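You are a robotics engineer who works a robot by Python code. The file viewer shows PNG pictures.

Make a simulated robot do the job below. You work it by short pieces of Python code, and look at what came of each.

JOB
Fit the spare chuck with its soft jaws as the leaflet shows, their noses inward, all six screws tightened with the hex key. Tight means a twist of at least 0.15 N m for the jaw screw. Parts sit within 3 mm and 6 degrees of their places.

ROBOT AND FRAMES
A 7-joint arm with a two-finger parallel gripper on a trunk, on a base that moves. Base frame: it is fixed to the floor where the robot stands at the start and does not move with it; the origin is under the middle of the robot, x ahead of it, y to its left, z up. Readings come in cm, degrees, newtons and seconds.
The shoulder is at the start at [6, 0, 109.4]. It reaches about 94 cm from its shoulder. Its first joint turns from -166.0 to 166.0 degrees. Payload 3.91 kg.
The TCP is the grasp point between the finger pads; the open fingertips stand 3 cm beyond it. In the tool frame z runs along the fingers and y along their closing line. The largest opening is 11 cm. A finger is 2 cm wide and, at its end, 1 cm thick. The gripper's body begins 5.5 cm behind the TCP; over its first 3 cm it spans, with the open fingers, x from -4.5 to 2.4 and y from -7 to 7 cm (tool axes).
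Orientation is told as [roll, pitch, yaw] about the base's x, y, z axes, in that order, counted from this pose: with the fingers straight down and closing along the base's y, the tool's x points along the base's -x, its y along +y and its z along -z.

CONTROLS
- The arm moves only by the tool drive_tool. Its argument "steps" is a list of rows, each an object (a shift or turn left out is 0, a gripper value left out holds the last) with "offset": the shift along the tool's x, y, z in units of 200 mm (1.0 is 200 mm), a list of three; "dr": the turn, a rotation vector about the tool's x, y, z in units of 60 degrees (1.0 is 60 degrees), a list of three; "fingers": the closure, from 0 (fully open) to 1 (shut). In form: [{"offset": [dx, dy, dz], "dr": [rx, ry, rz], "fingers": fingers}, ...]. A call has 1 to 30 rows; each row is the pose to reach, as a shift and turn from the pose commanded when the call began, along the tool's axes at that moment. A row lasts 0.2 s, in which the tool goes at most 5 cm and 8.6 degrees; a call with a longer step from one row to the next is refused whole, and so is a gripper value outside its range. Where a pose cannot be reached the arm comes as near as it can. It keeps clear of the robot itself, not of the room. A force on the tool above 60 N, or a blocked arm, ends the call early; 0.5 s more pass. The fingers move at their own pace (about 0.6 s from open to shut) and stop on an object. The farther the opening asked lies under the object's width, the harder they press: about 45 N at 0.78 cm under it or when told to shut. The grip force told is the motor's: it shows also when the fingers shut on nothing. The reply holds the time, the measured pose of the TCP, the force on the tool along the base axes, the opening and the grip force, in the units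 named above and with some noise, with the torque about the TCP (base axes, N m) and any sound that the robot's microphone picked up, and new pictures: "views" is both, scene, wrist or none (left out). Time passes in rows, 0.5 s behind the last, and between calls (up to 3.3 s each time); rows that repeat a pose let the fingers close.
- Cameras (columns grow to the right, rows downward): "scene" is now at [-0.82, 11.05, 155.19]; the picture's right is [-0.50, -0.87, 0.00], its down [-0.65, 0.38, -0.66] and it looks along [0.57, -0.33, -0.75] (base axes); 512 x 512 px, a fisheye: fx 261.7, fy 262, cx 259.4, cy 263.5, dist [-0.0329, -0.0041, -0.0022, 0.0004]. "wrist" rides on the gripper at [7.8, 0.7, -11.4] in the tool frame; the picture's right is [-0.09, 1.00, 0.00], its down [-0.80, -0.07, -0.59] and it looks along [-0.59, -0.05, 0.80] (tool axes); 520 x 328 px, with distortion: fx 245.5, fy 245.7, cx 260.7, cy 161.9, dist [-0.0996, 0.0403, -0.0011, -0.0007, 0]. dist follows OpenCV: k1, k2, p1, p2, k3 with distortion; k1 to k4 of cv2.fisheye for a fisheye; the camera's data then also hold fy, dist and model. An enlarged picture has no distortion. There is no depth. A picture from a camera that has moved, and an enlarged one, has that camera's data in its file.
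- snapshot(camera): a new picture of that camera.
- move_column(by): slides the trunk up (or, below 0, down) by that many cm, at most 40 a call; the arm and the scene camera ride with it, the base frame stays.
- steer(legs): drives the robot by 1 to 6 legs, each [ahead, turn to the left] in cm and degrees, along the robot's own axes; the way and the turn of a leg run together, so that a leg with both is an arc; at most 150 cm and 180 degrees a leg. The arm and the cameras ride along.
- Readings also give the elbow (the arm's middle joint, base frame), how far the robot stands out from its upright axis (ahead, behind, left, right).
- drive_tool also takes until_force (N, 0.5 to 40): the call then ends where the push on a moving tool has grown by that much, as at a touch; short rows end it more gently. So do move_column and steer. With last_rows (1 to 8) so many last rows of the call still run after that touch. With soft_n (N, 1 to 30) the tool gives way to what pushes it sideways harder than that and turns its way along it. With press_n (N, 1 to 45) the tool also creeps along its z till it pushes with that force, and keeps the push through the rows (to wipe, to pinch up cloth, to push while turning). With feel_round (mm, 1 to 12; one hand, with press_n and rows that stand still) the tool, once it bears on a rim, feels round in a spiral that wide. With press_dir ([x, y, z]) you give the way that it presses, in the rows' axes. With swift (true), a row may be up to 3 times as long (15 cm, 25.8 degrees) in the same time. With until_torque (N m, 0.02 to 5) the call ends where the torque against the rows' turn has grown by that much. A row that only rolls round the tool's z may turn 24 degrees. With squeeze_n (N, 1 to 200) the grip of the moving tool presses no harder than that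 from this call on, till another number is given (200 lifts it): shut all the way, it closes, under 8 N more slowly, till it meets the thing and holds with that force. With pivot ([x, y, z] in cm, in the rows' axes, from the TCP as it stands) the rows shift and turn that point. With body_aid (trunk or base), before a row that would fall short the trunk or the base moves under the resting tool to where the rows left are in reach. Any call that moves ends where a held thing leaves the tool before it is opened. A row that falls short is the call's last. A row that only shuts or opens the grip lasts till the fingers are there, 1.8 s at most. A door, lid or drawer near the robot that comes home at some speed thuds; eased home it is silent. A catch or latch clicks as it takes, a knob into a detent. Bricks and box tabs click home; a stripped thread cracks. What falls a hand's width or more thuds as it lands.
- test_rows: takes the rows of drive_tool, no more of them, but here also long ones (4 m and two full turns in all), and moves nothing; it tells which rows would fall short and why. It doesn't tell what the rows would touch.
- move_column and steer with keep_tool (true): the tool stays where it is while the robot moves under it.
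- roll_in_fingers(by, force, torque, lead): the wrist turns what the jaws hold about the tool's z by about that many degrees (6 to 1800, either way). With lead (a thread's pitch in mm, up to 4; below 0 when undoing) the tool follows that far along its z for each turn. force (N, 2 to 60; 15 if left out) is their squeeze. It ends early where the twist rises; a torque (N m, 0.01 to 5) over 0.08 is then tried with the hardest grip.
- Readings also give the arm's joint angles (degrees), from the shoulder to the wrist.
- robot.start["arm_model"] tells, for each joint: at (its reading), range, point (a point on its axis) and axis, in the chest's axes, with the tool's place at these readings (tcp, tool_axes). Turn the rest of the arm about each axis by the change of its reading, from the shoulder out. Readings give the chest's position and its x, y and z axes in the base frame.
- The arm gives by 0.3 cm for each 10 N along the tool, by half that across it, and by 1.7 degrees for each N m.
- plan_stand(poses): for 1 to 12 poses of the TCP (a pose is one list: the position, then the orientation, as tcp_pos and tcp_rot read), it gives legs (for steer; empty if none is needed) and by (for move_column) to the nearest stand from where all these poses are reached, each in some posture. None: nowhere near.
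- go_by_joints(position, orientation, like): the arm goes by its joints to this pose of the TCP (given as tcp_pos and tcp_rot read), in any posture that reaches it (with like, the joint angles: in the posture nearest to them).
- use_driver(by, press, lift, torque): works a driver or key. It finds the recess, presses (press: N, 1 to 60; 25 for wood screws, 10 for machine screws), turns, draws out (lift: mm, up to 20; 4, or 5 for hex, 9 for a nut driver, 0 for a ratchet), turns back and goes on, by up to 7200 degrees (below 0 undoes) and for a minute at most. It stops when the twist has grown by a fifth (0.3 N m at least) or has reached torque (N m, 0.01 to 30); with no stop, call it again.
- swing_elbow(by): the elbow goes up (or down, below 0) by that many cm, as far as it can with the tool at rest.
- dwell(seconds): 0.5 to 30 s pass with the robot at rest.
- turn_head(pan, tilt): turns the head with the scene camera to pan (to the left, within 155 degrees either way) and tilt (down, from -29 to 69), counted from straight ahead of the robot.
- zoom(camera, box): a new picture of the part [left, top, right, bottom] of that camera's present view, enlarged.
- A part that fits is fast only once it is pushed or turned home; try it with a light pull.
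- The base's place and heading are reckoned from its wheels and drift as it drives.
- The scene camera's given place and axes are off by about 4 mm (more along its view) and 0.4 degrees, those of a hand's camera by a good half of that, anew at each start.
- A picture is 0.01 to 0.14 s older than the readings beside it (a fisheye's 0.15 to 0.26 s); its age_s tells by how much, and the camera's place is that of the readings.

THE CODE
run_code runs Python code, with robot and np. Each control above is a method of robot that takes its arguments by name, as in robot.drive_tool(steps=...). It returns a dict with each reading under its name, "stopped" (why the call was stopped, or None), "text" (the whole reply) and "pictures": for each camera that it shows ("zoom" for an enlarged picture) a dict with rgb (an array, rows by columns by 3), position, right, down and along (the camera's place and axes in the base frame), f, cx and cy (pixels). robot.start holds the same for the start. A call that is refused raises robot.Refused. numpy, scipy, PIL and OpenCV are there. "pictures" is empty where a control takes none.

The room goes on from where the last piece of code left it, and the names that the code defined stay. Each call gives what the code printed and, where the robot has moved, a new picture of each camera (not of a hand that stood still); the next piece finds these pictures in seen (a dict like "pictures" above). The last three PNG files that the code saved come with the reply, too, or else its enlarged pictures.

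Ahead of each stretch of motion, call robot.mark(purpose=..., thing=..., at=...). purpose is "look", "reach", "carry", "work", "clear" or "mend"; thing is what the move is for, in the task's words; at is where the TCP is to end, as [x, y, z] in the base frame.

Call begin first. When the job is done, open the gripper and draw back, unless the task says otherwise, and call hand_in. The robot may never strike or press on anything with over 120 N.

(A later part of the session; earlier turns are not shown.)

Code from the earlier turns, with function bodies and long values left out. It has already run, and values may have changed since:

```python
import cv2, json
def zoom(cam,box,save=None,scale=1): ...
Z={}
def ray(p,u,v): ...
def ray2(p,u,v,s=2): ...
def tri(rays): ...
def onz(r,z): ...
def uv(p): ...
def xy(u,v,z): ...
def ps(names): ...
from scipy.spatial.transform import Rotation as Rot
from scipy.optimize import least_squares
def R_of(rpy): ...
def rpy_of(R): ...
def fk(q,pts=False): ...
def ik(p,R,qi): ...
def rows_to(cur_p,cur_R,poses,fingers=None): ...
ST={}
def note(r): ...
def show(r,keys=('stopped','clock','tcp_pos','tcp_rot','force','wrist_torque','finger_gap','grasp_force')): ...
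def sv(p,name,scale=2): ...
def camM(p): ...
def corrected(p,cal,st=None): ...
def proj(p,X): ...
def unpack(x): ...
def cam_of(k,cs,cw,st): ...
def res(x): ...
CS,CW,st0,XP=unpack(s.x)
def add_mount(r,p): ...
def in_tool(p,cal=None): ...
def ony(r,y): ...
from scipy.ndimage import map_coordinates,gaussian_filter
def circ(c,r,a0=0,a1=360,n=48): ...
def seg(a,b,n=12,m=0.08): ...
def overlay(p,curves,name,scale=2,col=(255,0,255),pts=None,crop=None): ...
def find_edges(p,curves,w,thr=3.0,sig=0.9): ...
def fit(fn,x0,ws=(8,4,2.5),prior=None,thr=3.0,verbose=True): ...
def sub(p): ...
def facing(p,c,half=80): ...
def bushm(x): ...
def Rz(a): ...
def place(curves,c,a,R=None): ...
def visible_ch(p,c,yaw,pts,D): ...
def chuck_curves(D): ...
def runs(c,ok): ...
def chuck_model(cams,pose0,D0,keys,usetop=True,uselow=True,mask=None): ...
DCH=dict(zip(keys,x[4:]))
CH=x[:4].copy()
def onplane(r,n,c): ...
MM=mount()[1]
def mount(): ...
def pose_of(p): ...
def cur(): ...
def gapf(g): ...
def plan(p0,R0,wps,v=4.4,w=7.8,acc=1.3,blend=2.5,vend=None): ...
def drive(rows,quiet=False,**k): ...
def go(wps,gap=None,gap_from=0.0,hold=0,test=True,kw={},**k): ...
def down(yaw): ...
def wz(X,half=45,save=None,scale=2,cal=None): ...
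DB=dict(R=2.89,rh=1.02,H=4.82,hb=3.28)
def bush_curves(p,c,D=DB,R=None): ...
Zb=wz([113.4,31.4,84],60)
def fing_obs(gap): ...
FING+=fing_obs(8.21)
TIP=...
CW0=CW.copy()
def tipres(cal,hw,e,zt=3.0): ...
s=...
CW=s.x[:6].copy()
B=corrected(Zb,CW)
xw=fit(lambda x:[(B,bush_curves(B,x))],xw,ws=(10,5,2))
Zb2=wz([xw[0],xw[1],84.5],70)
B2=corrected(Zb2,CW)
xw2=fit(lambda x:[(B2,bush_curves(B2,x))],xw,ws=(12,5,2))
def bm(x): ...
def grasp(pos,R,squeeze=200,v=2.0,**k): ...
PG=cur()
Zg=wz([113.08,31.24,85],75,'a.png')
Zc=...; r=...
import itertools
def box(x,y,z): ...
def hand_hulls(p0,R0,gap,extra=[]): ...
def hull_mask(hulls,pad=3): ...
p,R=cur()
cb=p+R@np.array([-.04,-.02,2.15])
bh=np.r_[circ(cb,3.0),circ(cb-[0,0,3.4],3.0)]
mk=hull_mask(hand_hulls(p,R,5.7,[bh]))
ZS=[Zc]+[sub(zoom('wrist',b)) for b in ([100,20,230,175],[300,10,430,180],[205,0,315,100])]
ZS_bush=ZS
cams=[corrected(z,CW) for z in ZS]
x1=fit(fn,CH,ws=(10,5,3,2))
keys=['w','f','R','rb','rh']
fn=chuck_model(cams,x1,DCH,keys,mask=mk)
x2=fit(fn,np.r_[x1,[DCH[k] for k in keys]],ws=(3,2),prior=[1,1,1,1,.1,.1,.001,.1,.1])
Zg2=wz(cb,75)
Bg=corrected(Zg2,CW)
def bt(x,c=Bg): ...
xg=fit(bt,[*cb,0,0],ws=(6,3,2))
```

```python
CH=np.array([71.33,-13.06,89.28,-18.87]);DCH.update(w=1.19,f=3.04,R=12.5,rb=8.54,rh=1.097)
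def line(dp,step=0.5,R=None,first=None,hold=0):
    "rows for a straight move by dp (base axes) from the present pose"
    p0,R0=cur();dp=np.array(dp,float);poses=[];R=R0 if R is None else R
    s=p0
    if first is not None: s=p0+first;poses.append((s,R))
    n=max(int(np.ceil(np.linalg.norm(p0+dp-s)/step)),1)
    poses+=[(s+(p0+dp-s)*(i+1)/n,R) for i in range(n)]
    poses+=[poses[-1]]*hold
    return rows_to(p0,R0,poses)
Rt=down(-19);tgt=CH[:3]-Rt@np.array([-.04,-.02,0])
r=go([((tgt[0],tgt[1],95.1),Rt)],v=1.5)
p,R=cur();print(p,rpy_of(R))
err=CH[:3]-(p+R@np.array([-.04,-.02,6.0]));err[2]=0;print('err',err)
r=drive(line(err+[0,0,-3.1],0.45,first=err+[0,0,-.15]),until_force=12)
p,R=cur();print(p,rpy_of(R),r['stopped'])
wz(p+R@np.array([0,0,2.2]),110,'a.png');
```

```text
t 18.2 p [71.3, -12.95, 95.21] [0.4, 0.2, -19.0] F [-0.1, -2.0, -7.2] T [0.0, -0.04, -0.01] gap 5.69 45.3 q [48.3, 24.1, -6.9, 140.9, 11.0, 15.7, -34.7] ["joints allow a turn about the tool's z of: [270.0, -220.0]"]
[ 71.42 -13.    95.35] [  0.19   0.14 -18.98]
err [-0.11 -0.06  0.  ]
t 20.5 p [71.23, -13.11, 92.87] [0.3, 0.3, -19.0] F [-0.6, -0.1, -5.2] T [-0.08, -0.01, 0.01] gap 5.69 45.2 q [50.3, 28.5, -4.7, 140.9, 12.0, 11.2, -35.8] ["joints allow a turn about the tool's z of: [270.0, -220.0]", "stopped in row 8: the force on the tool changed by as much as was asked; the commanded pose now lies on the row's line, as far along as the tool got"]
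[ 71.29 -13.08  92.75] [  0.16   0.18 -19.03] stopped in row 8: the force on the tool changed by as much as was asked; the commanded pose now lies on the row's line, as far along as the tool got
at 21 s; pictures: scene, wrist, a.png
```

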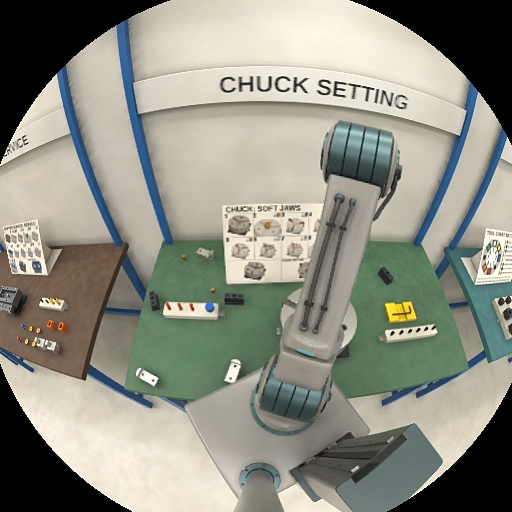

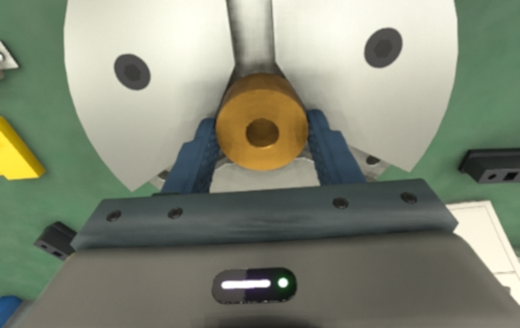

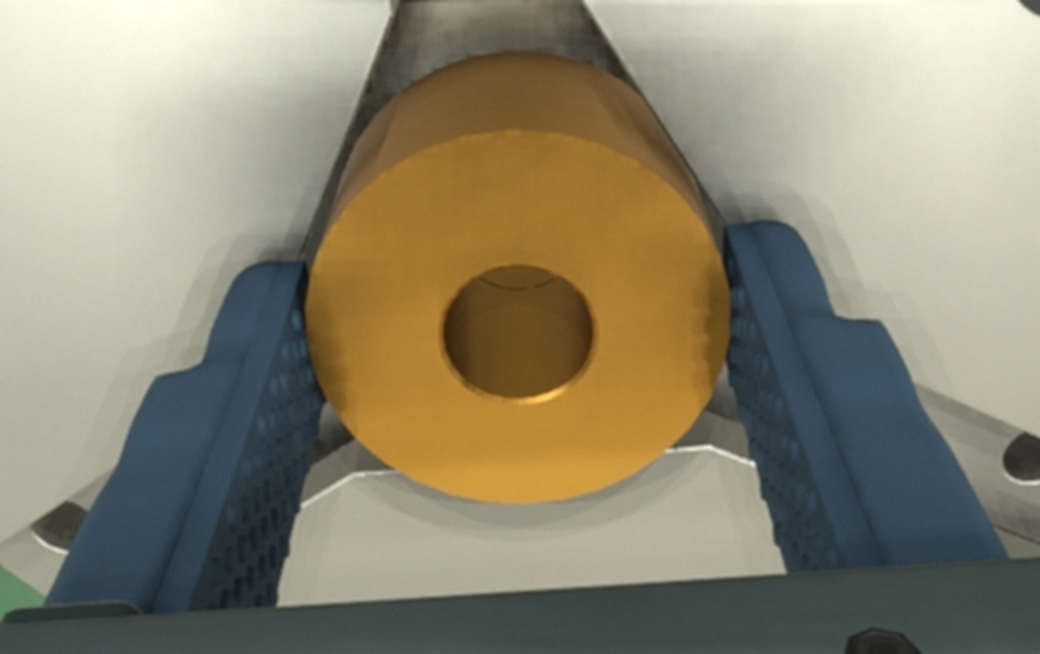

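```python
robot.mark(purpose='work',thing='brass bush',at=[71.3,-13.06,92.5])
STILL={'offset':[0,0,0],'dr':[0,0,0]}
r=drive([STILL]*5,press_n=12)
p,R=cur();print(p,rpy_of(R))
Zg2=wz(p+R@np.array([0,0,2.2]),75);Bg=corrected(Zg2,CW)
xg=fit(lambda x:bt(x,Bg),[*(p+R@np.array([-.05,0,2.15])),0,0],ws=(6,3,2));print('in tool',R.T@(xg[:3]-p))
def fit_chuck(extra=[],gap=None,boxes=None,x0=None,save=None,ws=(8,4,2),low=False,prior=None):
    p,R=cur();mk=hull_mask(hand_hulls(p,R,ST['finger_gap'] if gap is None else gap,extra))
    boxes=boxes or ([0,0,260,200],[260,0,520,200],[170,0,350,200])
    zs=[sub(zoom('wrist',b)) for b in boxes];cams=[corrected(z,CW) for z in zs]
    x0=CH if x0 is None else x0
    fn=chuck_model(cams,x0,DCH,[],mask=mk,uselow=low);x=fit(fn,x0,ws=ws,prior=prior)
    if save: overlay(*fn(x)[-1],save)
    CAL.append((zs,p,R,mk,x,STAND))
    return x
CAL=[];STAND=1
cb=xg[:3];x=fit_chuck([np.r_[circ(cb,3.0),circ(cb-[0,0,3.4],3.0)]],save='a.png')
```

```text
t 21.7 p [71.22, -13.09, 92.86] [0.1, 0.1, -19.0] F [-0.5, 1.1, 2.5] T [-0.14, 0.0, 0.02] gap 5.69 44.9 q [50.0, 28.6, -4.9, 141.0, 12.0, 10.9, -35.6] ['mean force: [-0.68, 0.8, 2.14]', "joints allow a turn about the tool's z of: [270.0, -220.0]"]
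[ 71.34 -13.08  92.82] [ -0.03   0.09 -19.09]
fit [71.385, -13.122, 90.65, -0.013, 0.212] sd [0.008, 0.004, 0.016, 0.225, 0.155] n 101 138 med 0.34
in tool [-0.06 -0.02  2.17]
fit [71.334, -13.162, 89.43, -18.925] sd [0.005, 0.004, 0.008, 0.04] n 153 153 med 0.24
at 22 s; pictures: scene, wrist, a.png
```

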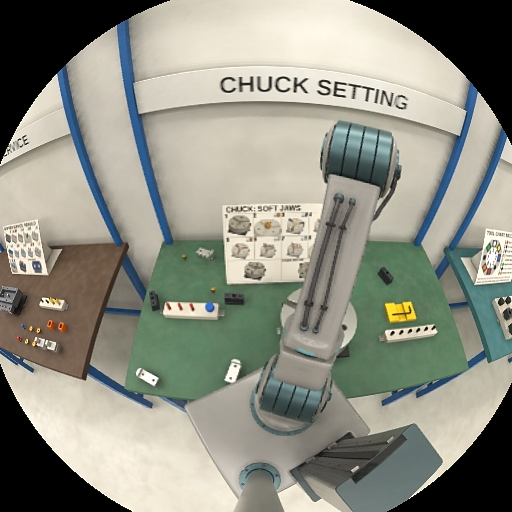

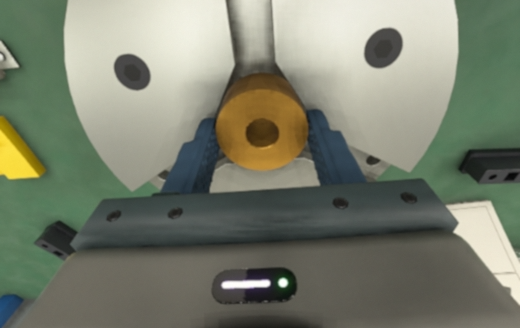

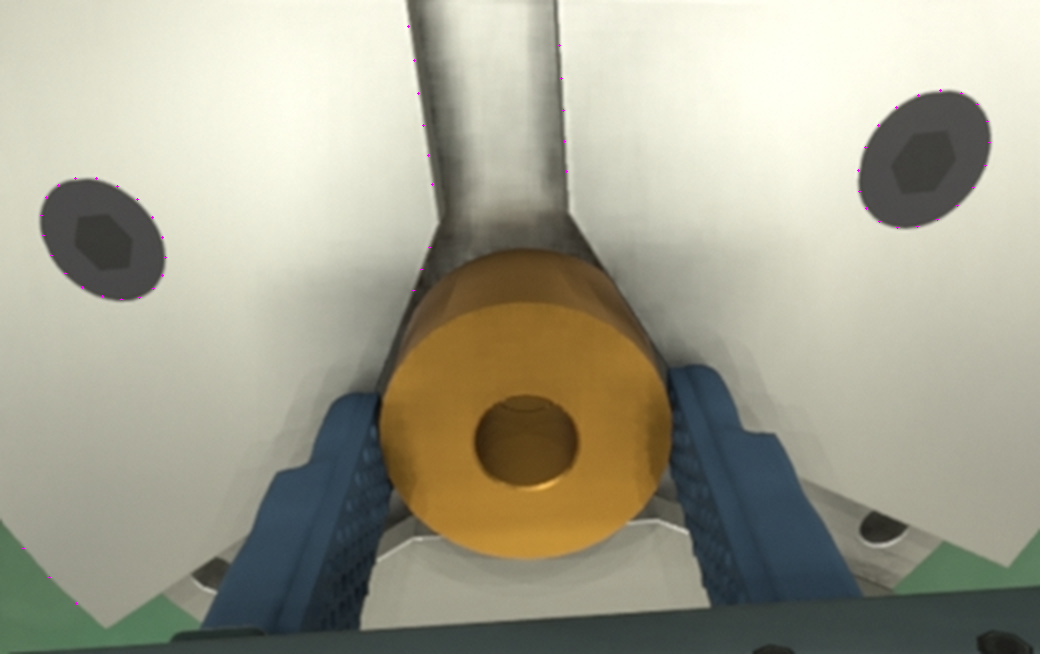

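```python
def release(gap,rise,then=[],gap2=None,**k):
    "open, then rise and go on, all in one flow"
    p0,R0=cur();poses,u=plan(p0,R0,[(p0+[0,0,rise],R0)]+then,**k)
    f=[gapf(gap)]+[gapf(gap if (ui<0.9 or gap2 is None) else gap2) for ui in u];poses=[(p0,R0)]+poses
    while poses:
        n=len(poses) if len(poses)<=30 else min(30,(len(poses)+1)//2)
        rows=rows_to(p0,R0,poses[:n],f[:n])
        t=robot.test_rows(steps=rows)['text']
        if 'every row is in reach' not in t: print('NOT MOVED:',t);return None
        r=drive(rows)
        if r['stopped']: print('STOPPED',r['stopped']);return r
        p0,R0=poses[n-1];poses=poses[n:];f=f[n:]
    return r
s1=(XP['s1f']+XP['s1n'])/2+[0.25,-0.1,0]
robot.mark(purpose='reach',thing='slider (master jaw) 1',at=[s1[0],s1[1],85.6])
r=release(7.2,5,[((s1[0]-5,s1[1]-7,95),down(0)),((s1[0],s1[1],88.2),down(3.3))],gap2=4.0,blend=4)
p,R=cur();print(p,rpy_of(R))
Z['sl1a']=wz(s1-[0,0,1],85,'a.png')
Z['s5_chuck']=zoom('scene',[278,278,363,363],'b.png',2)
```

```text
t 27.4 p [100.03, 40.33, 88.18] [0.1, -0.3, 3.2] F [-0.6, -0.1, -0.4] T [0.0, -0.01, -0.03] gap 4.0 0.1 q [-23.7, 58.6, -5.9, 79.3, 7.5, 42.2, 23.4] ["joints allow a turn about the tool's z of: [180.0, -240.0]"]
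[100.18  40.32  88.25] [ 0.05 -0.39  3.08]
at 27 s; pictures: scene, wrist, a.png, b.png
```

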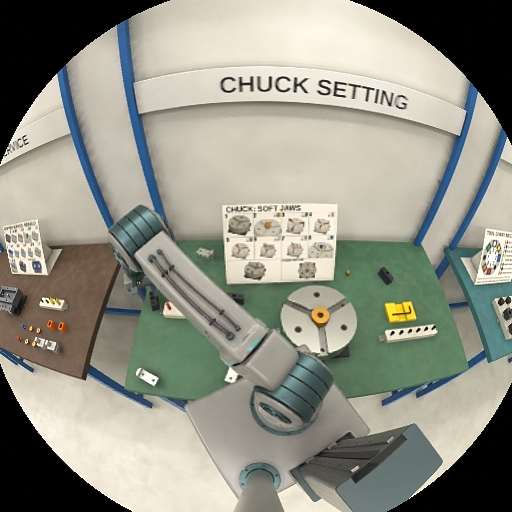

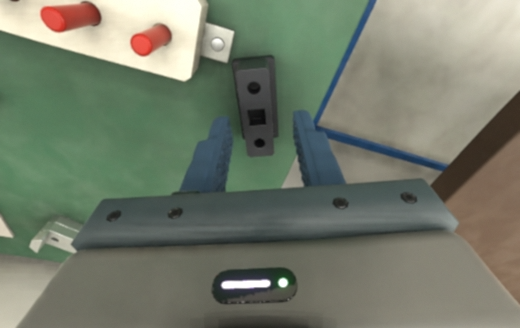

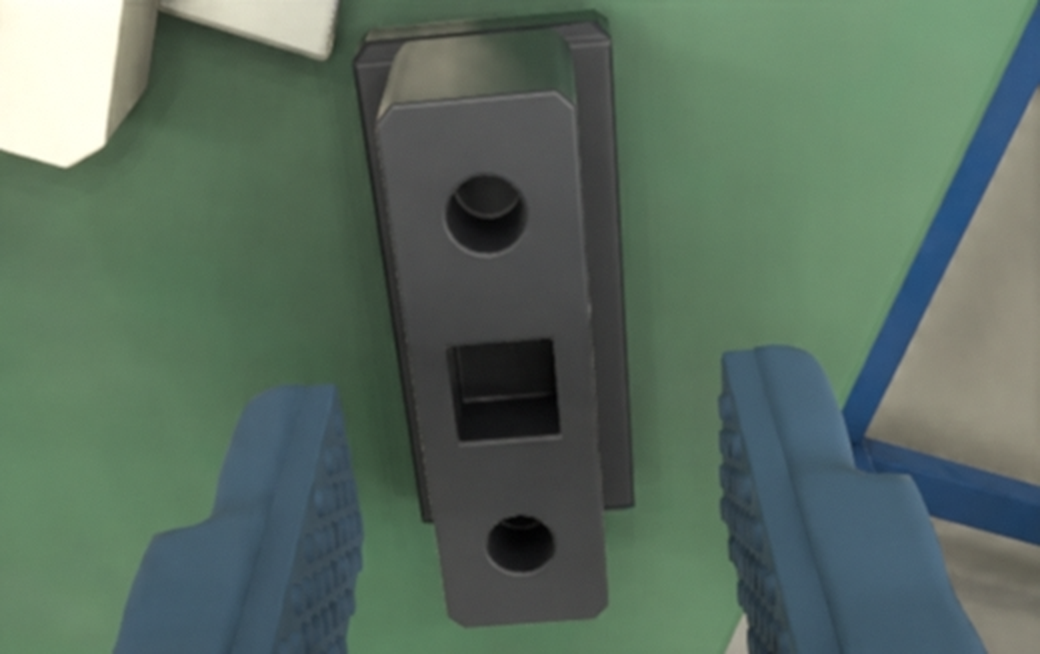

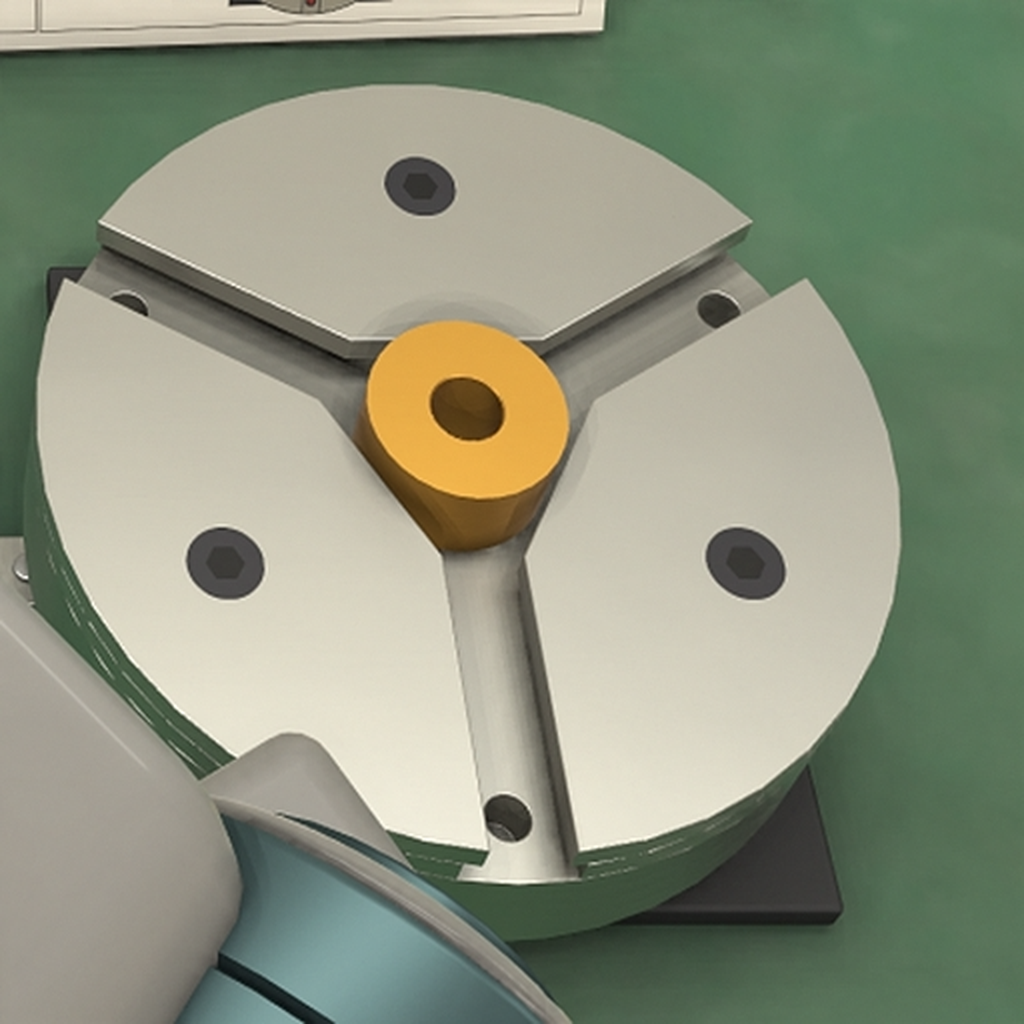

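```python
DS=dict(a=3.5,b=3.5,W=1.1,hs=2.2,rh=.42,px=0.,pw=.58,ph=.58,H=3.2,W2=1.55,t=.8)
def slider_top(D,n=1):
    a,b,W=D['a'],D['b'],D['W'];px,pw,ph=D['px'],D['pw'],D['ph']
    c=[seg((-a+.2,W,0),(b-.2,W,0),20*n),seg((-a+.2,-W,0),(b-.2,-W,0),20*n),seg((-a,-W+.2,0),(-a,W-.2,0),10*n),seg((b,-W+.2,0),(b,W-.2,0),10*n),
       circ((D['hs'],0,0),D['rh'],n=24),circ((-D['hs'],0,0),D['rh'],n=24)]
    c+=[seg((px-ph,pw,0),(px+ph,pw,0),7,.15),seg((px-ph,-pw,0),(px+ph,-pw,0),7,.15),seg((px-ph,-pw,0),(px-ph,pw,0),7,.15),seg((px+ph,-pw,0),(px+ph,pw,0),7,.15)]
    return c
A=corrected(Z['sl1a'],CW)
h1,h2=onz(ray2(A,486,214),83.3),onz(ray2(A,521,544),83.3);print(h1,h2,np.linalg.norm(h1-h2))
c=(h1+h2)/2;ang=np.degrees(np.arctan2(*(h2-h1)[[1,0]]))
keys=['a','b','W','rh','px','pw','ph']
def sm(x):
    D=dict(DS);D.update(zip(keys,x[4:]));return [(A,place(slider_top(D),x[:3],x[3]))]
x=fit(sm,np.r_[c,ang,[DS[k] for k in keys]],ws=(7,4,2),thr=2)
overlay(*sm(x)[0],'a.png')
def loc(P,x): return Rz(-x[3])@(P-x[:3])
for q in [(355,62),(365,40),(368,31),(595,10),(606,18),(610,40),(598,22),(634,505),(424,520),(405,42),(550,28)]:
    print(q,[loc(onz(ray2(A,*q),x[2]-d),x)[:2] for d in (2.3,2.4,2.5,3.2)])
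XS1=x
Z['s5_sl2']=zoom('scene',[215,282,255,315],'b.png',2)
```

```text
[98.27 39.83 83.3 ] [102.67  40.06  83.3 ] 4.410008904928867
fit [100.459, 39.941, 83.322, 2.931, 3.481, 3.47, 1.1, 0.442, -0.008, 0.64, 0.642] sd [0.019, 0.003, 0.043, 0.11, 0.011, 0.015, 0.005, 0.004, 0.008, 0.005, 0.005] n 136 136 med 0.24
(355, 62) [array([-3.38, -1.52]), array([-3.36, -1.53]), array([-3.33, -1.55]), array([-3.16, -1.64])]
(365, 40) [array([-3.62, -1.36]), array([-3.6 , -1.37]), array([-3.58, -1.39]), array([-3.41, -1.48])]
(368, 31) [array([-3.72, -1.31]), array([-3.7 , -1.32]), array([-3.68, -1.34]), array([-3.52, -1.42])]
(595, 10) [array([-3.72,  1.41]), array([-3.7 ,  1.41]), array([-3.68,  1.42]), array([-3.52,  1.43])]
(606, 18) [array([-3.62,  1.54]), array([-3.6 ,  1.54]), array([-3.58,  1.54]), array([-3.41,  1.56])]
(610, 40) [array([-3.37,  1.57]), array([-3.35,  1.57]), array([-3.32,  1.58]), array([-3.15,  1.6 ])]
(598, 22) [array([-3.59,  1.44]), array([-3.56,  1.44]), array([-3.54,  1.44]), array([-3.37,  1.46])]
(634, 505) [array([3.12, 1.58]), array([3.18, 1.59]), array([3.24, 1.59]), array([3.66, 1.61])]
(424, 520) [array([ 3.11, -1.52]), array([ 3.17, -1.53]), array([ 3.23, -1.54]), array([ 3.64, -1.64])]
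(405, 42) [array([-3.56, -0.89]), array([-3.54, -0.9 ]), array([-3.51, -0.91]), array([-3.35, -0.98])]
(550, 28) [array([-3.57,  0.86]), array([-3.55,  0.86]), array([-3.52,  0.86]), array([-3.36,  0.86])]
at 27 s; pictures: a.png, b.png
```

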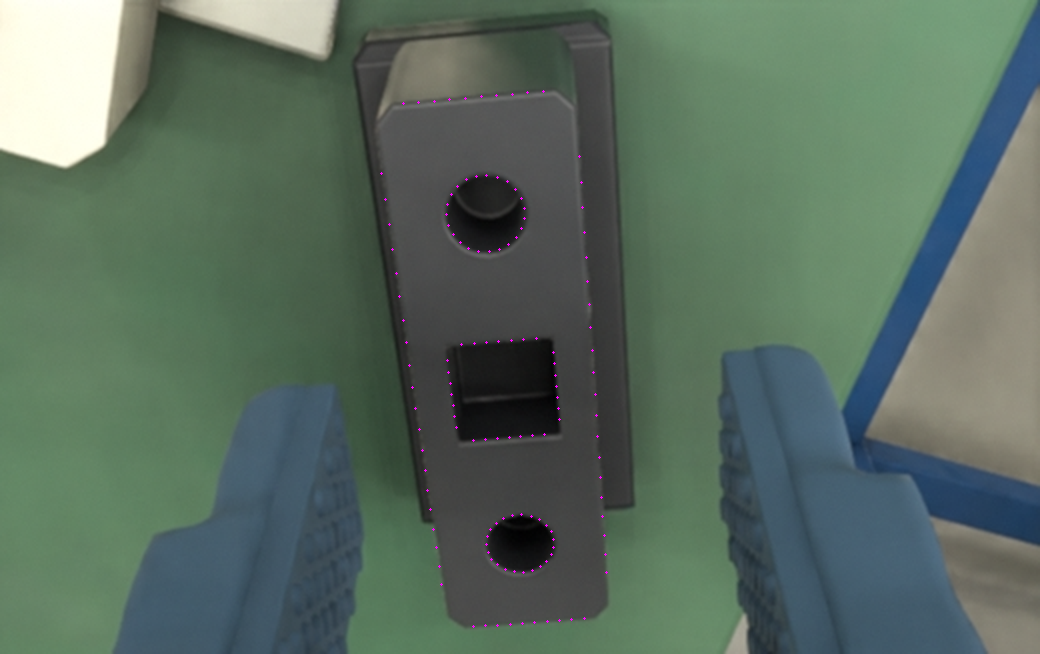

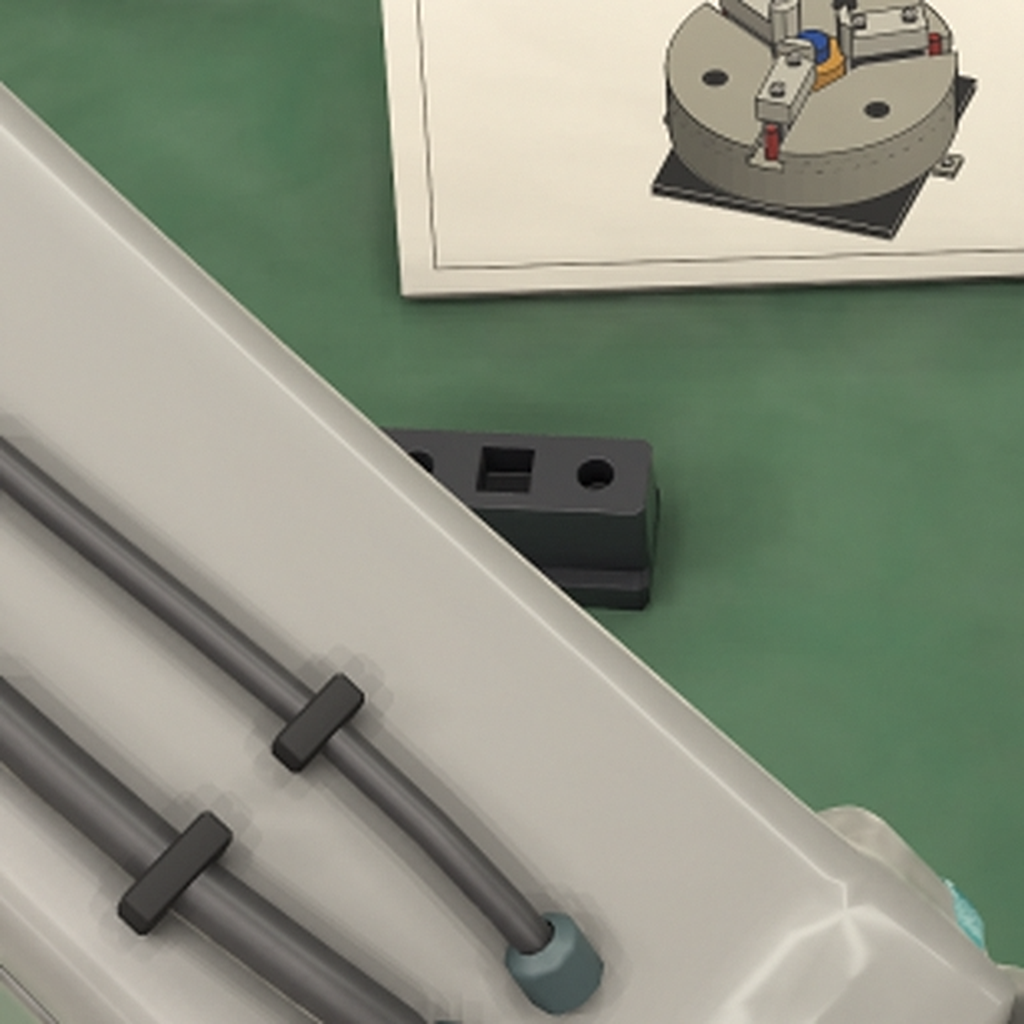

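```python
DS.update(a=3.48,b=3.48,rh=.44,pw=.64,ph=.64)
A=sub(cam_of('s_chuck',CS,CW0,st0))
fn=chuck_model([A],[71.07,-12.84,89.32,-18.8],DCH,[],uselow=False);xa=fit(fn,[71.07,-12.84,89.32,-18.8],ws=(3,2))
# brightness profile down the rim, near the front
G=A['rgb'].astype(float).mean(2)
ds=np.arange(-.4,2.8,.02)
import matplotlib;matplotlib.use('Agg');import matplotlib.pyplot as plt
fig,ax=plt.subplots(2,1,figsize=(12,9))
for a0,a1 in ((150,170),(190,215)):
    prof=[map_coordinates(G,proj(A,circ(xa[:3]-[0,0,d],12.48,xa[3]+a0,xa[3]+a1,60))[:,::-1].T,order=3).mean() for d in ds]
    ax[0].plot(ds,prof)
ax[0].set_xticks(np.arange(-.4,2.8,.1));ax[0].grid()
B=sub(corrected(Z['w2_sl3'],CW));c=(XP['s3f']+XP['s3n'])/2
xs=fit(lambda x:[(B,place(slider_top(DS),x[:3],x[3]))],[*c,5.7],ws=(6,3,2),thr=2)
G=B['rgb'].astype(float).mean(2);ds=np.arange(-.3,3.8,.02)
for y in (1.1,1.55):
    prof=[map_coordinates(G,proj(B,place([seg((-2.5,y,-d),(2.5,y,-d),60)],xs[:3],xs[3])[0])[:,::-1].T,order=3).mean() for d in ds]
    ax[1].plot(ds,prof,label=str(y))
ax[1].set_xticks(np.arange(-.3,3.8,.1));ax[1].grid();ax[1].legend();plt.tight_layout();plt.savefig('a.png')
```

```text
fit [71.069, -12.827, 89.338, -18.759] sd [0.05, 0.018, 0.046, 0.05] n 263 264 med 0.32
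Traceback (most recent call last):
  File "code30", line 8, in <module>
    import matplotlib;matplotlib.use('Agg');import matplotlib.pyplot as plt
    ^^^^^^^^^^^^^^^^^
ModuleNotFoundError: No module named 'matplotlib'
at 27 s; pictures: none, as the robot has not moved
```

```python
G=A['rgb'].astype(float).mean(2)
ds=np.arange(-.3,2.6,.05)
P_=[]
for a0,a1 in ((150,170),(190,215)):
    P_.append([map_coordinates(G,proj(A,circ(xa[:3]-[0,0,d],12.48,xa[3]+a0,xa[3]+a1,60))[:,::-1].T,order=3).mean() for d in ds])
print([(round(d,2),int(a),int(b)) for d,a,b in zip(ds.tolist(),*P_)])
B=sub(corrected(Z['w2_sl3'],CW));c=(XP['s3f']+XP['s3n'])/2
xs=fit(lambda x:[(B,place(slider_top(DS),x[:3],x[3]))],[*c,5.7],ws=(6,3,2),thr=2)
G=B['rgb'].astype(float).mean(2)
for y,ds in ((1.1,np.arange(-.2,2.8,.05)),(1.55,np.arange(1.9,3.6,.05))):
    prof=[map_coordinates(G,proj(B,place([seg((-2.5,y,-d),(2.5,y,-d),60)],xs[:3],xs[3])[0])[:,::-1].T,order=3).mean() for d in ds]
    print(y,[(round(d,2),int(a)) for d,a in zip(ds.tolist(),prof)])
```

```text
[(-0.3, 173, 173), (-0.25, 173, 172), (-0.2, 172, 170), (-0.15, 168, 168), (-0.1, 170, 176), (-0.05, 186, 195), (-0.0, 208, 207), (0.05, 209, 185), (0.1, 175, 135), (0.15, 122, 89), (0.2, 81, 70), (0.25, 72, 73), (0.3, 80, 80), (0.35, 86, 82), (0.4, 87, 81), (0.45, 85, 81), (0.5, 85, 81), (0.55, 85, 81), (0.6, 85, 81), (0.65, 86, 81), (0.7, 86, 81), (0.75, 86, 80), (0.8, 86, 81), (0.85, 86, 82), (0.9, 85, 80), (0.95, 80, 75), (1.0, 77, 74), (1.05, 86, 87), (1.1, 114, 116), (1.15, 146, 139), (1.2, 156, 133), (1.25, 134, 104), (1.3, 100, 77), (1.35, 76, 69), (1.4, 72, 73), (1.45, 79, 77), (1.5, 82, 77), (1.55, 82, 77), (1.6, 81, 76), (1.65, 81, 76), (1.7, 81, 77), (1.75, 81, 77), (1.8, 81, 77), (1.85, 81, 77), (1.9, 82, 77), (1.95, 82, 77), (2.0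, 79, 74), (2.05, 74, 70), (2.1, 78, 73), (2.15, 99, 94), (2.2, 130, 121), (2.25, 151, 129), (2.3, 144, 111), (2.35, 109, 83), (2.4, 78, 67), (2.45, 68, 67), (2.5, 71, 72), (2.55, 77, 74)]
fit [81.469, -52.487, 83.398, 5.57] sd [0.018, 0.064, 0.092, 0.178] n 136 136 med 0.2
1.1 [(-0.2, 69), (-0.15, 76), (-0.1, 82), (-0.05, 77), (-0.0, 63), (0.05, 48), (0.1, 40), (0.15, 38), (0.2, 39), (0.25, 38), (0.3, 38), (0.35, 38), (0.4, 38), (0.45, 37), (0.5, 37), (0.55, 37), (0.6, 37), (0.65, 37), (0.7, 37), (0.75, 37), (0.8, 36), (0.85, 36), (0.9, 36), (0.95, 36), (1.0, 36), (1.05, 36), (1.1, 36), (1.15, 36), (1.2, 35), (1.25, 35), (1.3, 35), (1.35, 35), (1.4, 34), (1.45, 34), (1.5, 34), (1.55, 33), (1.6, 33), (1.65, 33), (1.7, 32), (1.75, 32), (1.8, 32), (1.85, 32), (1.9, 32), (1.95, 31), (2.0, 31), (2.05, 31), (2.1, 30), (2.15, 30), (2.2, 29), (2.25, 28), (2.3, 27), (2.35, 26), (2.4, 25), (2.45, 25), (2.5, 27), (2.55, 31), (2.6, 35), (2.65, 37), (2.7, 38), (2.75, 38)]
1.55 [(1.9, 35), (1.95, 37), (2.0, 38), (2.05, 38), (2.1, 39), (2.15, 40), (2.2, 41), (2.25, 42), (2.3, 42), (2.35, 43), (2.4, 44), (2.45, 46), (2.5, 49), (2.55, 50), (2.6, 49), (2.65, 45), (2.7, 39), (2.75, 34), (2.8, 32), (2.85, 32), (2.9, 31), (2.95, 31), (3.0, 30), (3.05, 29), (3.1, 29), (3.15, 28), (3.2, 28), (3.25, 27), (3.3, 27), (3.35, 26), (3.4, 24), (3.45, 23), (3.5, 26), (3.55, 34)]
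at 27 s; pictures: none, as the robot has not moved
```

```python
DS.update(H=3.45);DCH.update(d=2.23)
CH=np.array([71.33,-13.1,89.35,-18.9])
def slot(k,r,z=0):
    "k: 0 far left, 1 near, 2 far right"
    a=CH[3]+60+120*k;return CH[:3]+Rz(a)@np.array([r,0,z])
def fit_top(curves,x0,half=85,save=None,extra=[],prior=None,ws=(8,4,2),thr=2,zp=None,gap=None,c0=None):
    "pose x,y,z,yaw of a flat-lying model in a fresh wrist zoom"
    p,R=cur();x0=np.array(x0,float)
    z=zp or wz(x0[:3] if c0 is None else c0,half);A=corrected(z,CW);mk=hull_mask(hand_hulls(p,R,ST['finger_gap'] if gap is None else gap,extra),pad=2)
    sel=[(i,a,b) for i,k in enumerate(place(curves,x0[:3],x0[3])) for a,b in runs(k,mk(A,k))]
    def fn(x):
        al=place(curves,x[:3],x[3]);return [(A,[al[i][a:b] for i,a,b in sel])]
    x=fit(fn,x0,ws=ws,thr=thr,prior=prior)
    if save: overlay(*fn(x)[0],save)
    return x
r=grasp((XS1[0],XS1[1],XS1[2]+2.05),down(XS1[3]))
p,R=cur();x=fit_top(slider_top(DS),XS1,75,'a.png');print('in tool',R.T@(x[:3]-p),x[3]-rpy_of(R)[2])
if 1.9<r['finger_gap']<2.3:
    a=CH[3]+60;e=slot(0,16.7,1.28+2.05)
    robot.mark(purpose='carry',thing='slider (master jaw) 1',at=e.tolist())
    r=go([((XS1[0]-.5,XS1[1]-1,95),down(5)),(e+[1.5,4,3.5],down(a)),(e,down(a))],blend=4)
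    p,R=cur();print(p,rpy_of(R))
```

```text
t 28.9 p [100.59, 39.79, 85.34] [0.2, 0.2, 3.1] F [0.9, 0.2, 0.3] T [-0.07, 0.03, 0.02] gap 2.21 45.5 q [-22.6, 62.1, -5.4, 77.4, 7.7, 40.9, 22.5] ['mean force: [0.34, 0.39, 0.19]', "joints allow a turn about the tool's z of: [180.0, -230.0]"]
fit [100.386, 39.897, 83.464, -0.865, 3.481, 3.47, 1.1, 0.442, -0.008, 0.64, 0.642] sd [0.02, 0.008, 0.031, 0.194, 0.0, 0.0, 0.0, 0.0, 0.0, 0.0, 0.0] n 53 112 med 0.53
in tool [0.25 0.15 1.99] -3.965958928071123
t 32.6 p [83.78, -2.01, 92.45] [0.3, 0.0, 40.7] F [0.1, 0.3, -4.1] T [0.01, 0.01, 0.01] gap 2.22 45.5 q [32.0, 32.5, 4.6, 131.2, -8.1, 16.9, -49.7] ["joints allow a turn about the tool's z of: [290.0, -180.0]"]
[83.9  -2.01 92.64] [ 0.1  -0.02 40.77]
at 33 s; pictures: scene, wrist, a.png
```

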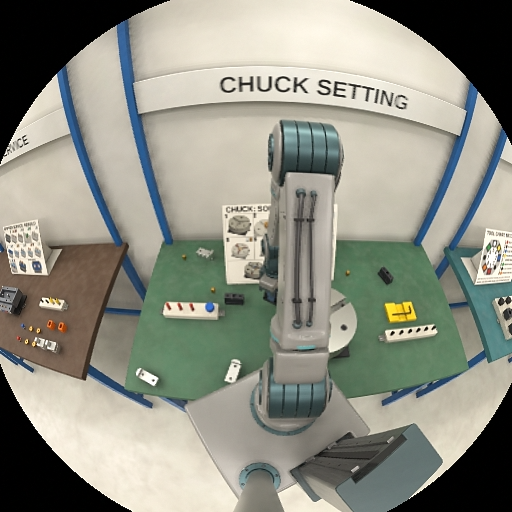

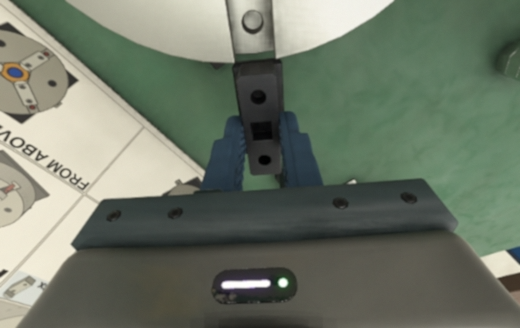

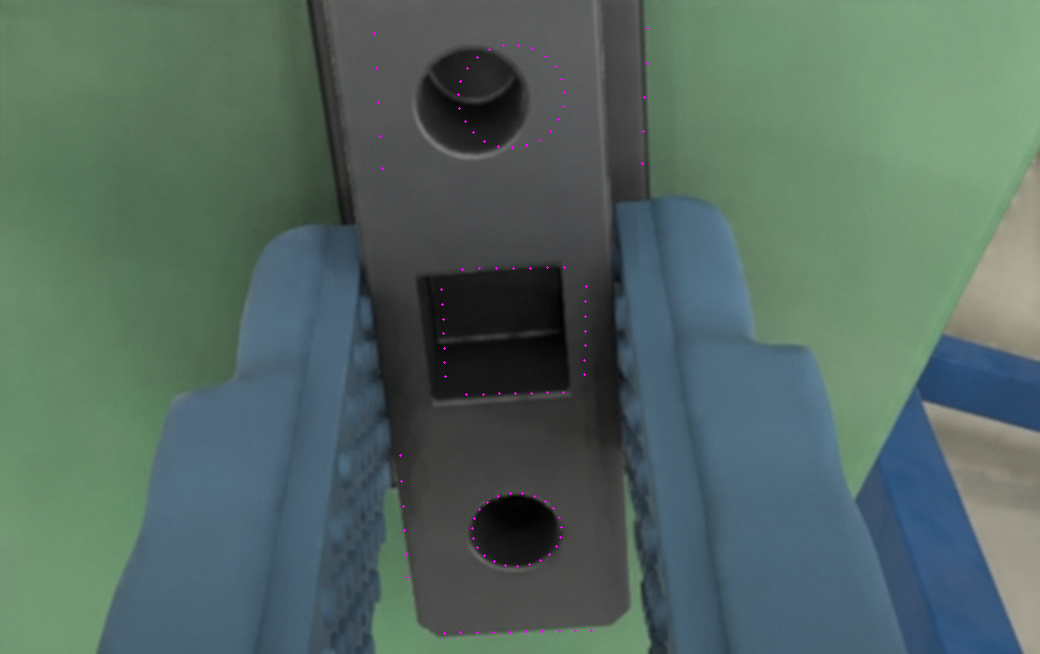

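```python
def grads(p,sig=1.2):
    k=('_d',sig)
    if k not in p:
        I=np.sqrt(p['rgb'].astype(float)+4)*16
        p[k]=(gaussian_filter(I,(sig,sig,0),order=(0,1,0)),gaussian_filter(I,(sig,sig,0),order=(1,0,0)))
    return p[k]
def score(p,curves,sig=1.5,cap=6):
    gx,gy=grads(p,sig);Q=[];N=[]
    for c in curves:
        q=proj(p,c);t=np.gradient(q,axis=0);t/=np.linalg.norm(t,axis=1)[:,None]+1e-9;Q.append(q);N.append(np.stack([-t[:,1],t[:,0]],-1))
    q=np.concatenate(Q);n=np.concatenate(N);H,W=gx.shape[:2]
    i=np.rint(q).astype(int);ok=(i[:,0]>=0)&(i[:,1]>=0)&(i[:,0]<W)&(i[:,1]<H);i=i[ok];n=n[ok]
    g=np.sqrt(((gx[i[:,1],i[:,0]]*n[:,:1]+gy[i[:,1],i[:,0]]*n[:,1:])**2).mean(1))
    return np.minimum(g,cap).sum()
def coarse(A,cs,x0,rng=.5,step=.05,sig=2):
    grads(A,sig);best=(-1,None);base=place(cs,x0[:3],x0[3])
    for dx in np.arange(-rng,rng+.01,step):
        for dy in np.arange(-rng,rng+.01,step):
            s=score(A,[k+[dx,dy,0] for k in base],sig)
            if s>best[0]:best=(s,(dx,dy))
    x=np.array(x0,float);x[:2]+=best[1];return x
def fit_top(curves,x0,half=85,save=None,extra=[],prior=None,ws=(5,3,2),thr=1.5,zp=None,gap=None,c0=None,rng=.5,tilt=False,mask=True):
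    p,R=cur();x0=np.array(x0,float)[:4]
    z=zp or wz(x0[:3] if c0 is None else c0,half);A=corrected(z,CW);mk=hull_mask(hand_hulls(p,R,ST['finger_gap'] if gap is None else gap,extra) if mask else extra,pad=2)
    def select(x): return [(i,a,b) for i,k in enumerate(place(curves,x[:3],x[3])) for a,b in runs(k,mk(A,k))]
    if rng: x0=coarse(A,[curves[i][a:b] for i,a,b in select(x0)],x0,rng,max(rng/10,.03))
    sel=select(x0)
    def fn(x):
        al=place(curves,x[:3],x[3],Rz(x[3])@Rot.from_euler('xy',x[4:6],degrees=True).as_matrix() if tilt else None);return [(A,[al[i][a:b] for i,a,b in sel])]
    x=fit(fn,np.r_[x0,0,0] if tilt else x0,ws=ws,thr=thr,prior=prior)
    if save: overlay(*fn(x)[0],save)
    global LASTZ;LASTZ=z
    return x
def held_slider(save='a.png',tilt=True):
    p,R=cur();c=p+R@np.array([0,0,2.05])
    x=fit_top(slider_top(DS,2),[*c,rpy_of(R)[2]],95,save,c0=p+R@np.array([.7,0,2.05]),gap=2.5,tilt=tilt,rng=.3)
    print('in tool',R.T@(x[:3]-p),round(x[3]-rpy_of(R)[2],2));return x
xs=held_slider();xs=held_slider(tilt=False)
def slider_hull(x): return place([box((-3.55,3.55),(-1.2,1.2),(0,-2.5)),box((-3.55,3.55),(-1.65,1.65),(-2.5,-3.5))],x[:3],x[3])
xc=fit_chuck(slider_hull(xs),boxes=([100,0,270,107],[250,0,420,107],[195,0,315,76]),save='b.png',low=True,ws=(10,5,3,2))
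def rel(xs,xc,k):
    a=xc[3]+60+120*k;l=Rz(-a)@(xs[:3]-xc[:3]);print('in slot frame',l,'yaw',round((xs[3]-a+90)%180-90,2));return l
rel(xs,xc,0)
```

```text
fit [83.746, -2.167, 90.608, 41.023, 0.958, 0.057] sd [0.011, 0.008, 0.027, 0.071, 0.656, 0.223] n 154 158 med 0.12
in tool [ 0.22 -0.02  2.03] 0.26
fit [83.749, -2.164, 90.599, 41.012] sd [0.005, 0.004, 0.011, 0.072] n 154 158 med 0.17
in tool [ 0.22 -0.02  2.04] 0.25
fit [71.375, -13.031, 89.608, -18.59] sd [0.01, 0.011, 0.02, 0.078] n 81 100 med 0.27
in slot frame [16.47 -0.03  0.99] yaw -0.4
at 33 s; pictures: a.png, b.png
```

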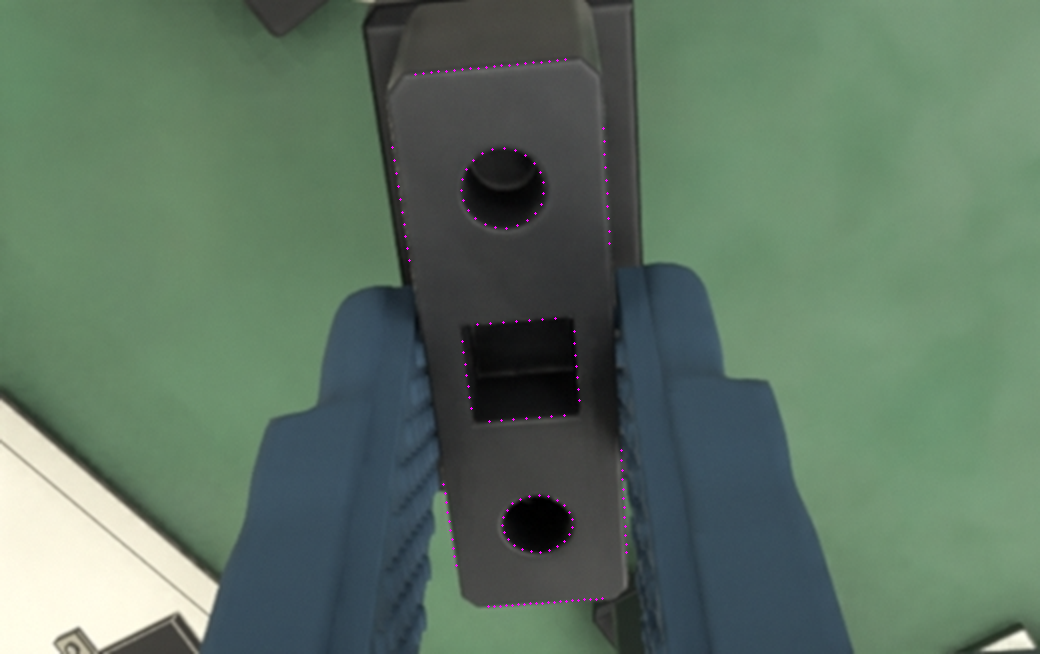

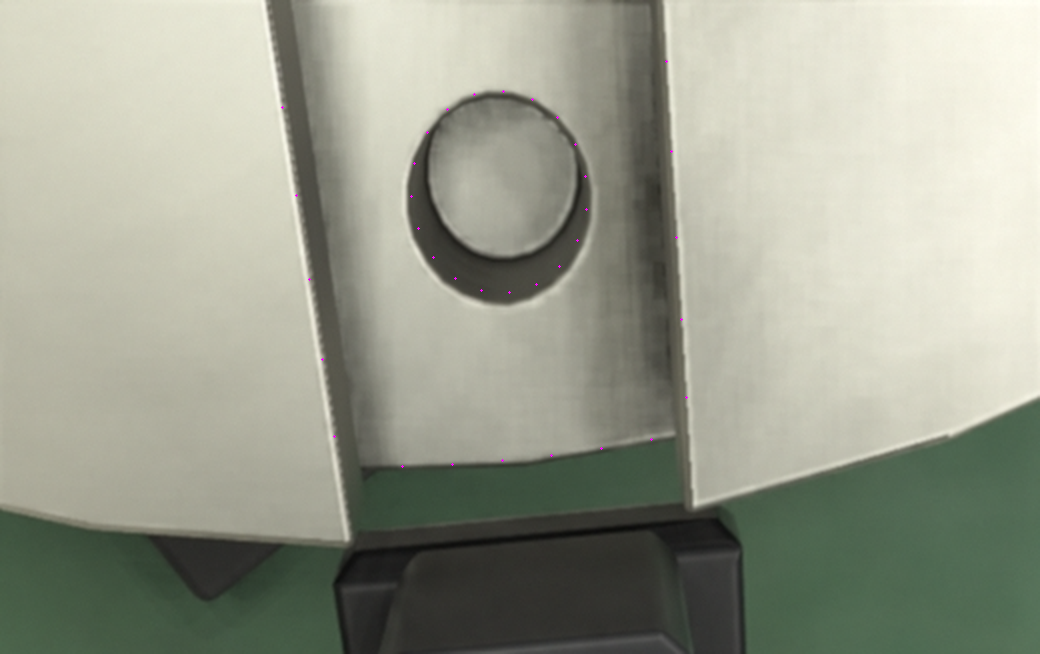

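```python
def chuck_curves(D):
    top=[];low=[];w,f,R=D['w'],D['f'],D['R']
    xi=(f-w*np.sin(np.radians(60)))/0.5;xo=np.sqrt(R*R-w*w)
    for k in range(3):
        a=60+120*k
        top+=place([seg((xi,w,0),(xo,w,0),30,.03),seg((xi,-w,0),(xo,-w,0),30,.03)],(0,0,0),a)
        A_=Rz(60)@np.array([xi,-w,0]);B_=A_*[1,-1,1]
        top+=place([seg(A_,B_,12),circ((D['rb'],0,0),D['rh'],n=30),circ((0,0,0),R,-53,53,70)],(0,0,0),120*k)
        low+=place([circ((D['rp'],0,-D['d']),D['rph'],n=24),circ((0,0,-D['d']),R,-4.2,4.2,8)],(0,0,0),a)
    return top,low
p,R=cur();mk=hull_mask(hand_hulls(p,R,2.2,slider_hull(xs)))
zs=[sub(zoom('wrist',b)) for b in ([60,0,190,82],[150,0,280,82],[240,0,370,82],[310,0,440,82])]
CAL[-1]=(zs,p,R,mk,xc,1)
cams=[corrected(z,CW) for z in zs]
DCH.update(rph=.68,w=1.2)
keys=['w','rp','rph']
fn=chuck_model(cams,xc,DCH,keys,mask=mk);x=fit(fn,np.r_[xc,[DCH[k] for k in keys]],ws=(10,5,3,2));overlay(*fn(x)[0],'a.png');overlay(*fn(x)[2],'b.png')
keys=['w','f','rb','rh']
for zz,mk_,x0 in ((ZS_bush,hull_mask(hand_hulls(*pose_of(ZS_bush[0]),5.7,[bh])),x2[:4]),(CAL[0][0],CAL[0][3],CAL[0][4])):
    fn=chuck_model([corrected(z,CW) for z in zz],x0,DCH,keys,mask=mk_,uselow=False);x=fit(fn,np.r_[x0,[DCH[k] for k in keys]],ws=(5,3,2))
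```

```text
fit [71.376, -13.035, 89.633, -18.593, 1.187, 10.734, 0.671] sd [0.009, 0.007, 0.032, 0.032, 0.004, 0.007, 0.002] n 158 158 med 0.33
fit [71.333, -13.063, 89.275, -18.891, 1.19, 3.041, 8.546, 1.097] sd [0.005, 0.003, 0.007, 0.032, 0.004, 0.005, 0.006, 0.003] n 393 393 med 0.25
fit [71.346, -13.169, 89.417, -18.931, 1.186, 3.049, 8.561, 1.099] sd [0.005, 0.003, 0.005, 0.027, 0.004, 0.009, 0.005, 0.003] n 280 280 med 0.24
at 33 s; pictures: a.png, b.png
```

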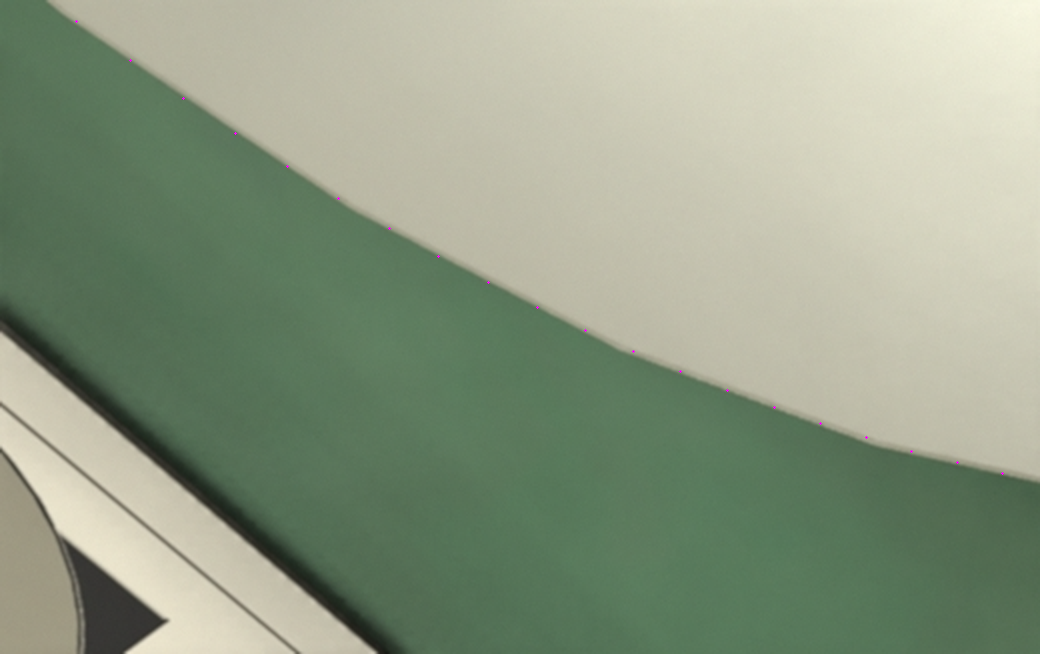

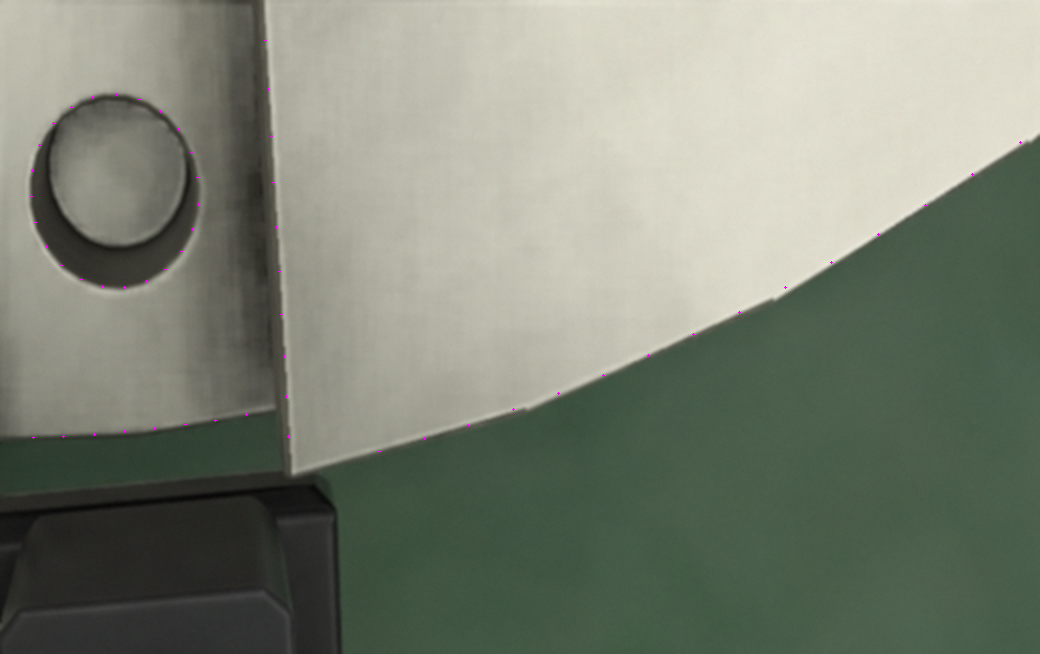

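```python
DCH.update(w=1.188,rp=10.73,rph=.67,rb=8.55,f=3.045)
def slide(k,xs,xc,dz,dist=None,until=10,dyaw=None):
    a=xc[3]+60+120*k;l=Rz(-a)@(xs[:3]-xc[:3]);p0,R0=cur()
    dy=-((xs[3]-a+90)%180-90) if dyaw is None else dyaw
    R1=Rz(dy)@R0;e=Rz(a)@np.array([1.,0,0]);n=Rz(a)@np.array([0,1.,0])
    s=p0-n*l[1]+[0,0,dz];dist=l[0]-6.38+0.45 if dist is None else dist
    N=int(np.ceil(dist/.48));poses=[(s,R1)]+[(s-e*dist*(i+1)/N,R1) for i in range(N)]
    r=drive(rows_to(p0,R0,poses),until_force=until)
    p,R=cur();print('moved in',round(float((p0-p)@e),2),'side',round(float((p-p0)@n),2),'z',round(p[2]-p0[2],2),rpy_of(R),'F slot',Rz(-a)@np.array(r['force']))
    return r
robot.mark(purpose='work',thing='slider (master jaw) 1',at=slot(0,6.6,3.35).tolist())
r=slide(0,xs,xc,0.12,dyaw=.3)
p,R=cur();wz(p+R@np.array([3,0,3]),110,'a.png');
```

```text
t 34.0 p [83.3, -2.21, 92.69] [0.1, -0.6, 41.4] F [2.8, 3.4, -3.0] T [0.19, -0.16, 0.0] gap 2.22 45.1 q [33.9, 31.8, 5.6, 132.0, -8.3, 16.1, -51.3] ["joints allow a turn about the tool's z of: [300.0, -180.0]", "stopped in row 5: the force on the tool changed by as much as was asked; the commanded pose now lies on the row's line, as far along as the tool got"]
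moved in 0.6 side 0.08 z 0.09 [-0.04 -0.74 41.58] F slot [ 4.35  0.7  -3.  ]
at 34 s; pictures: scene, wrist, a.png
```

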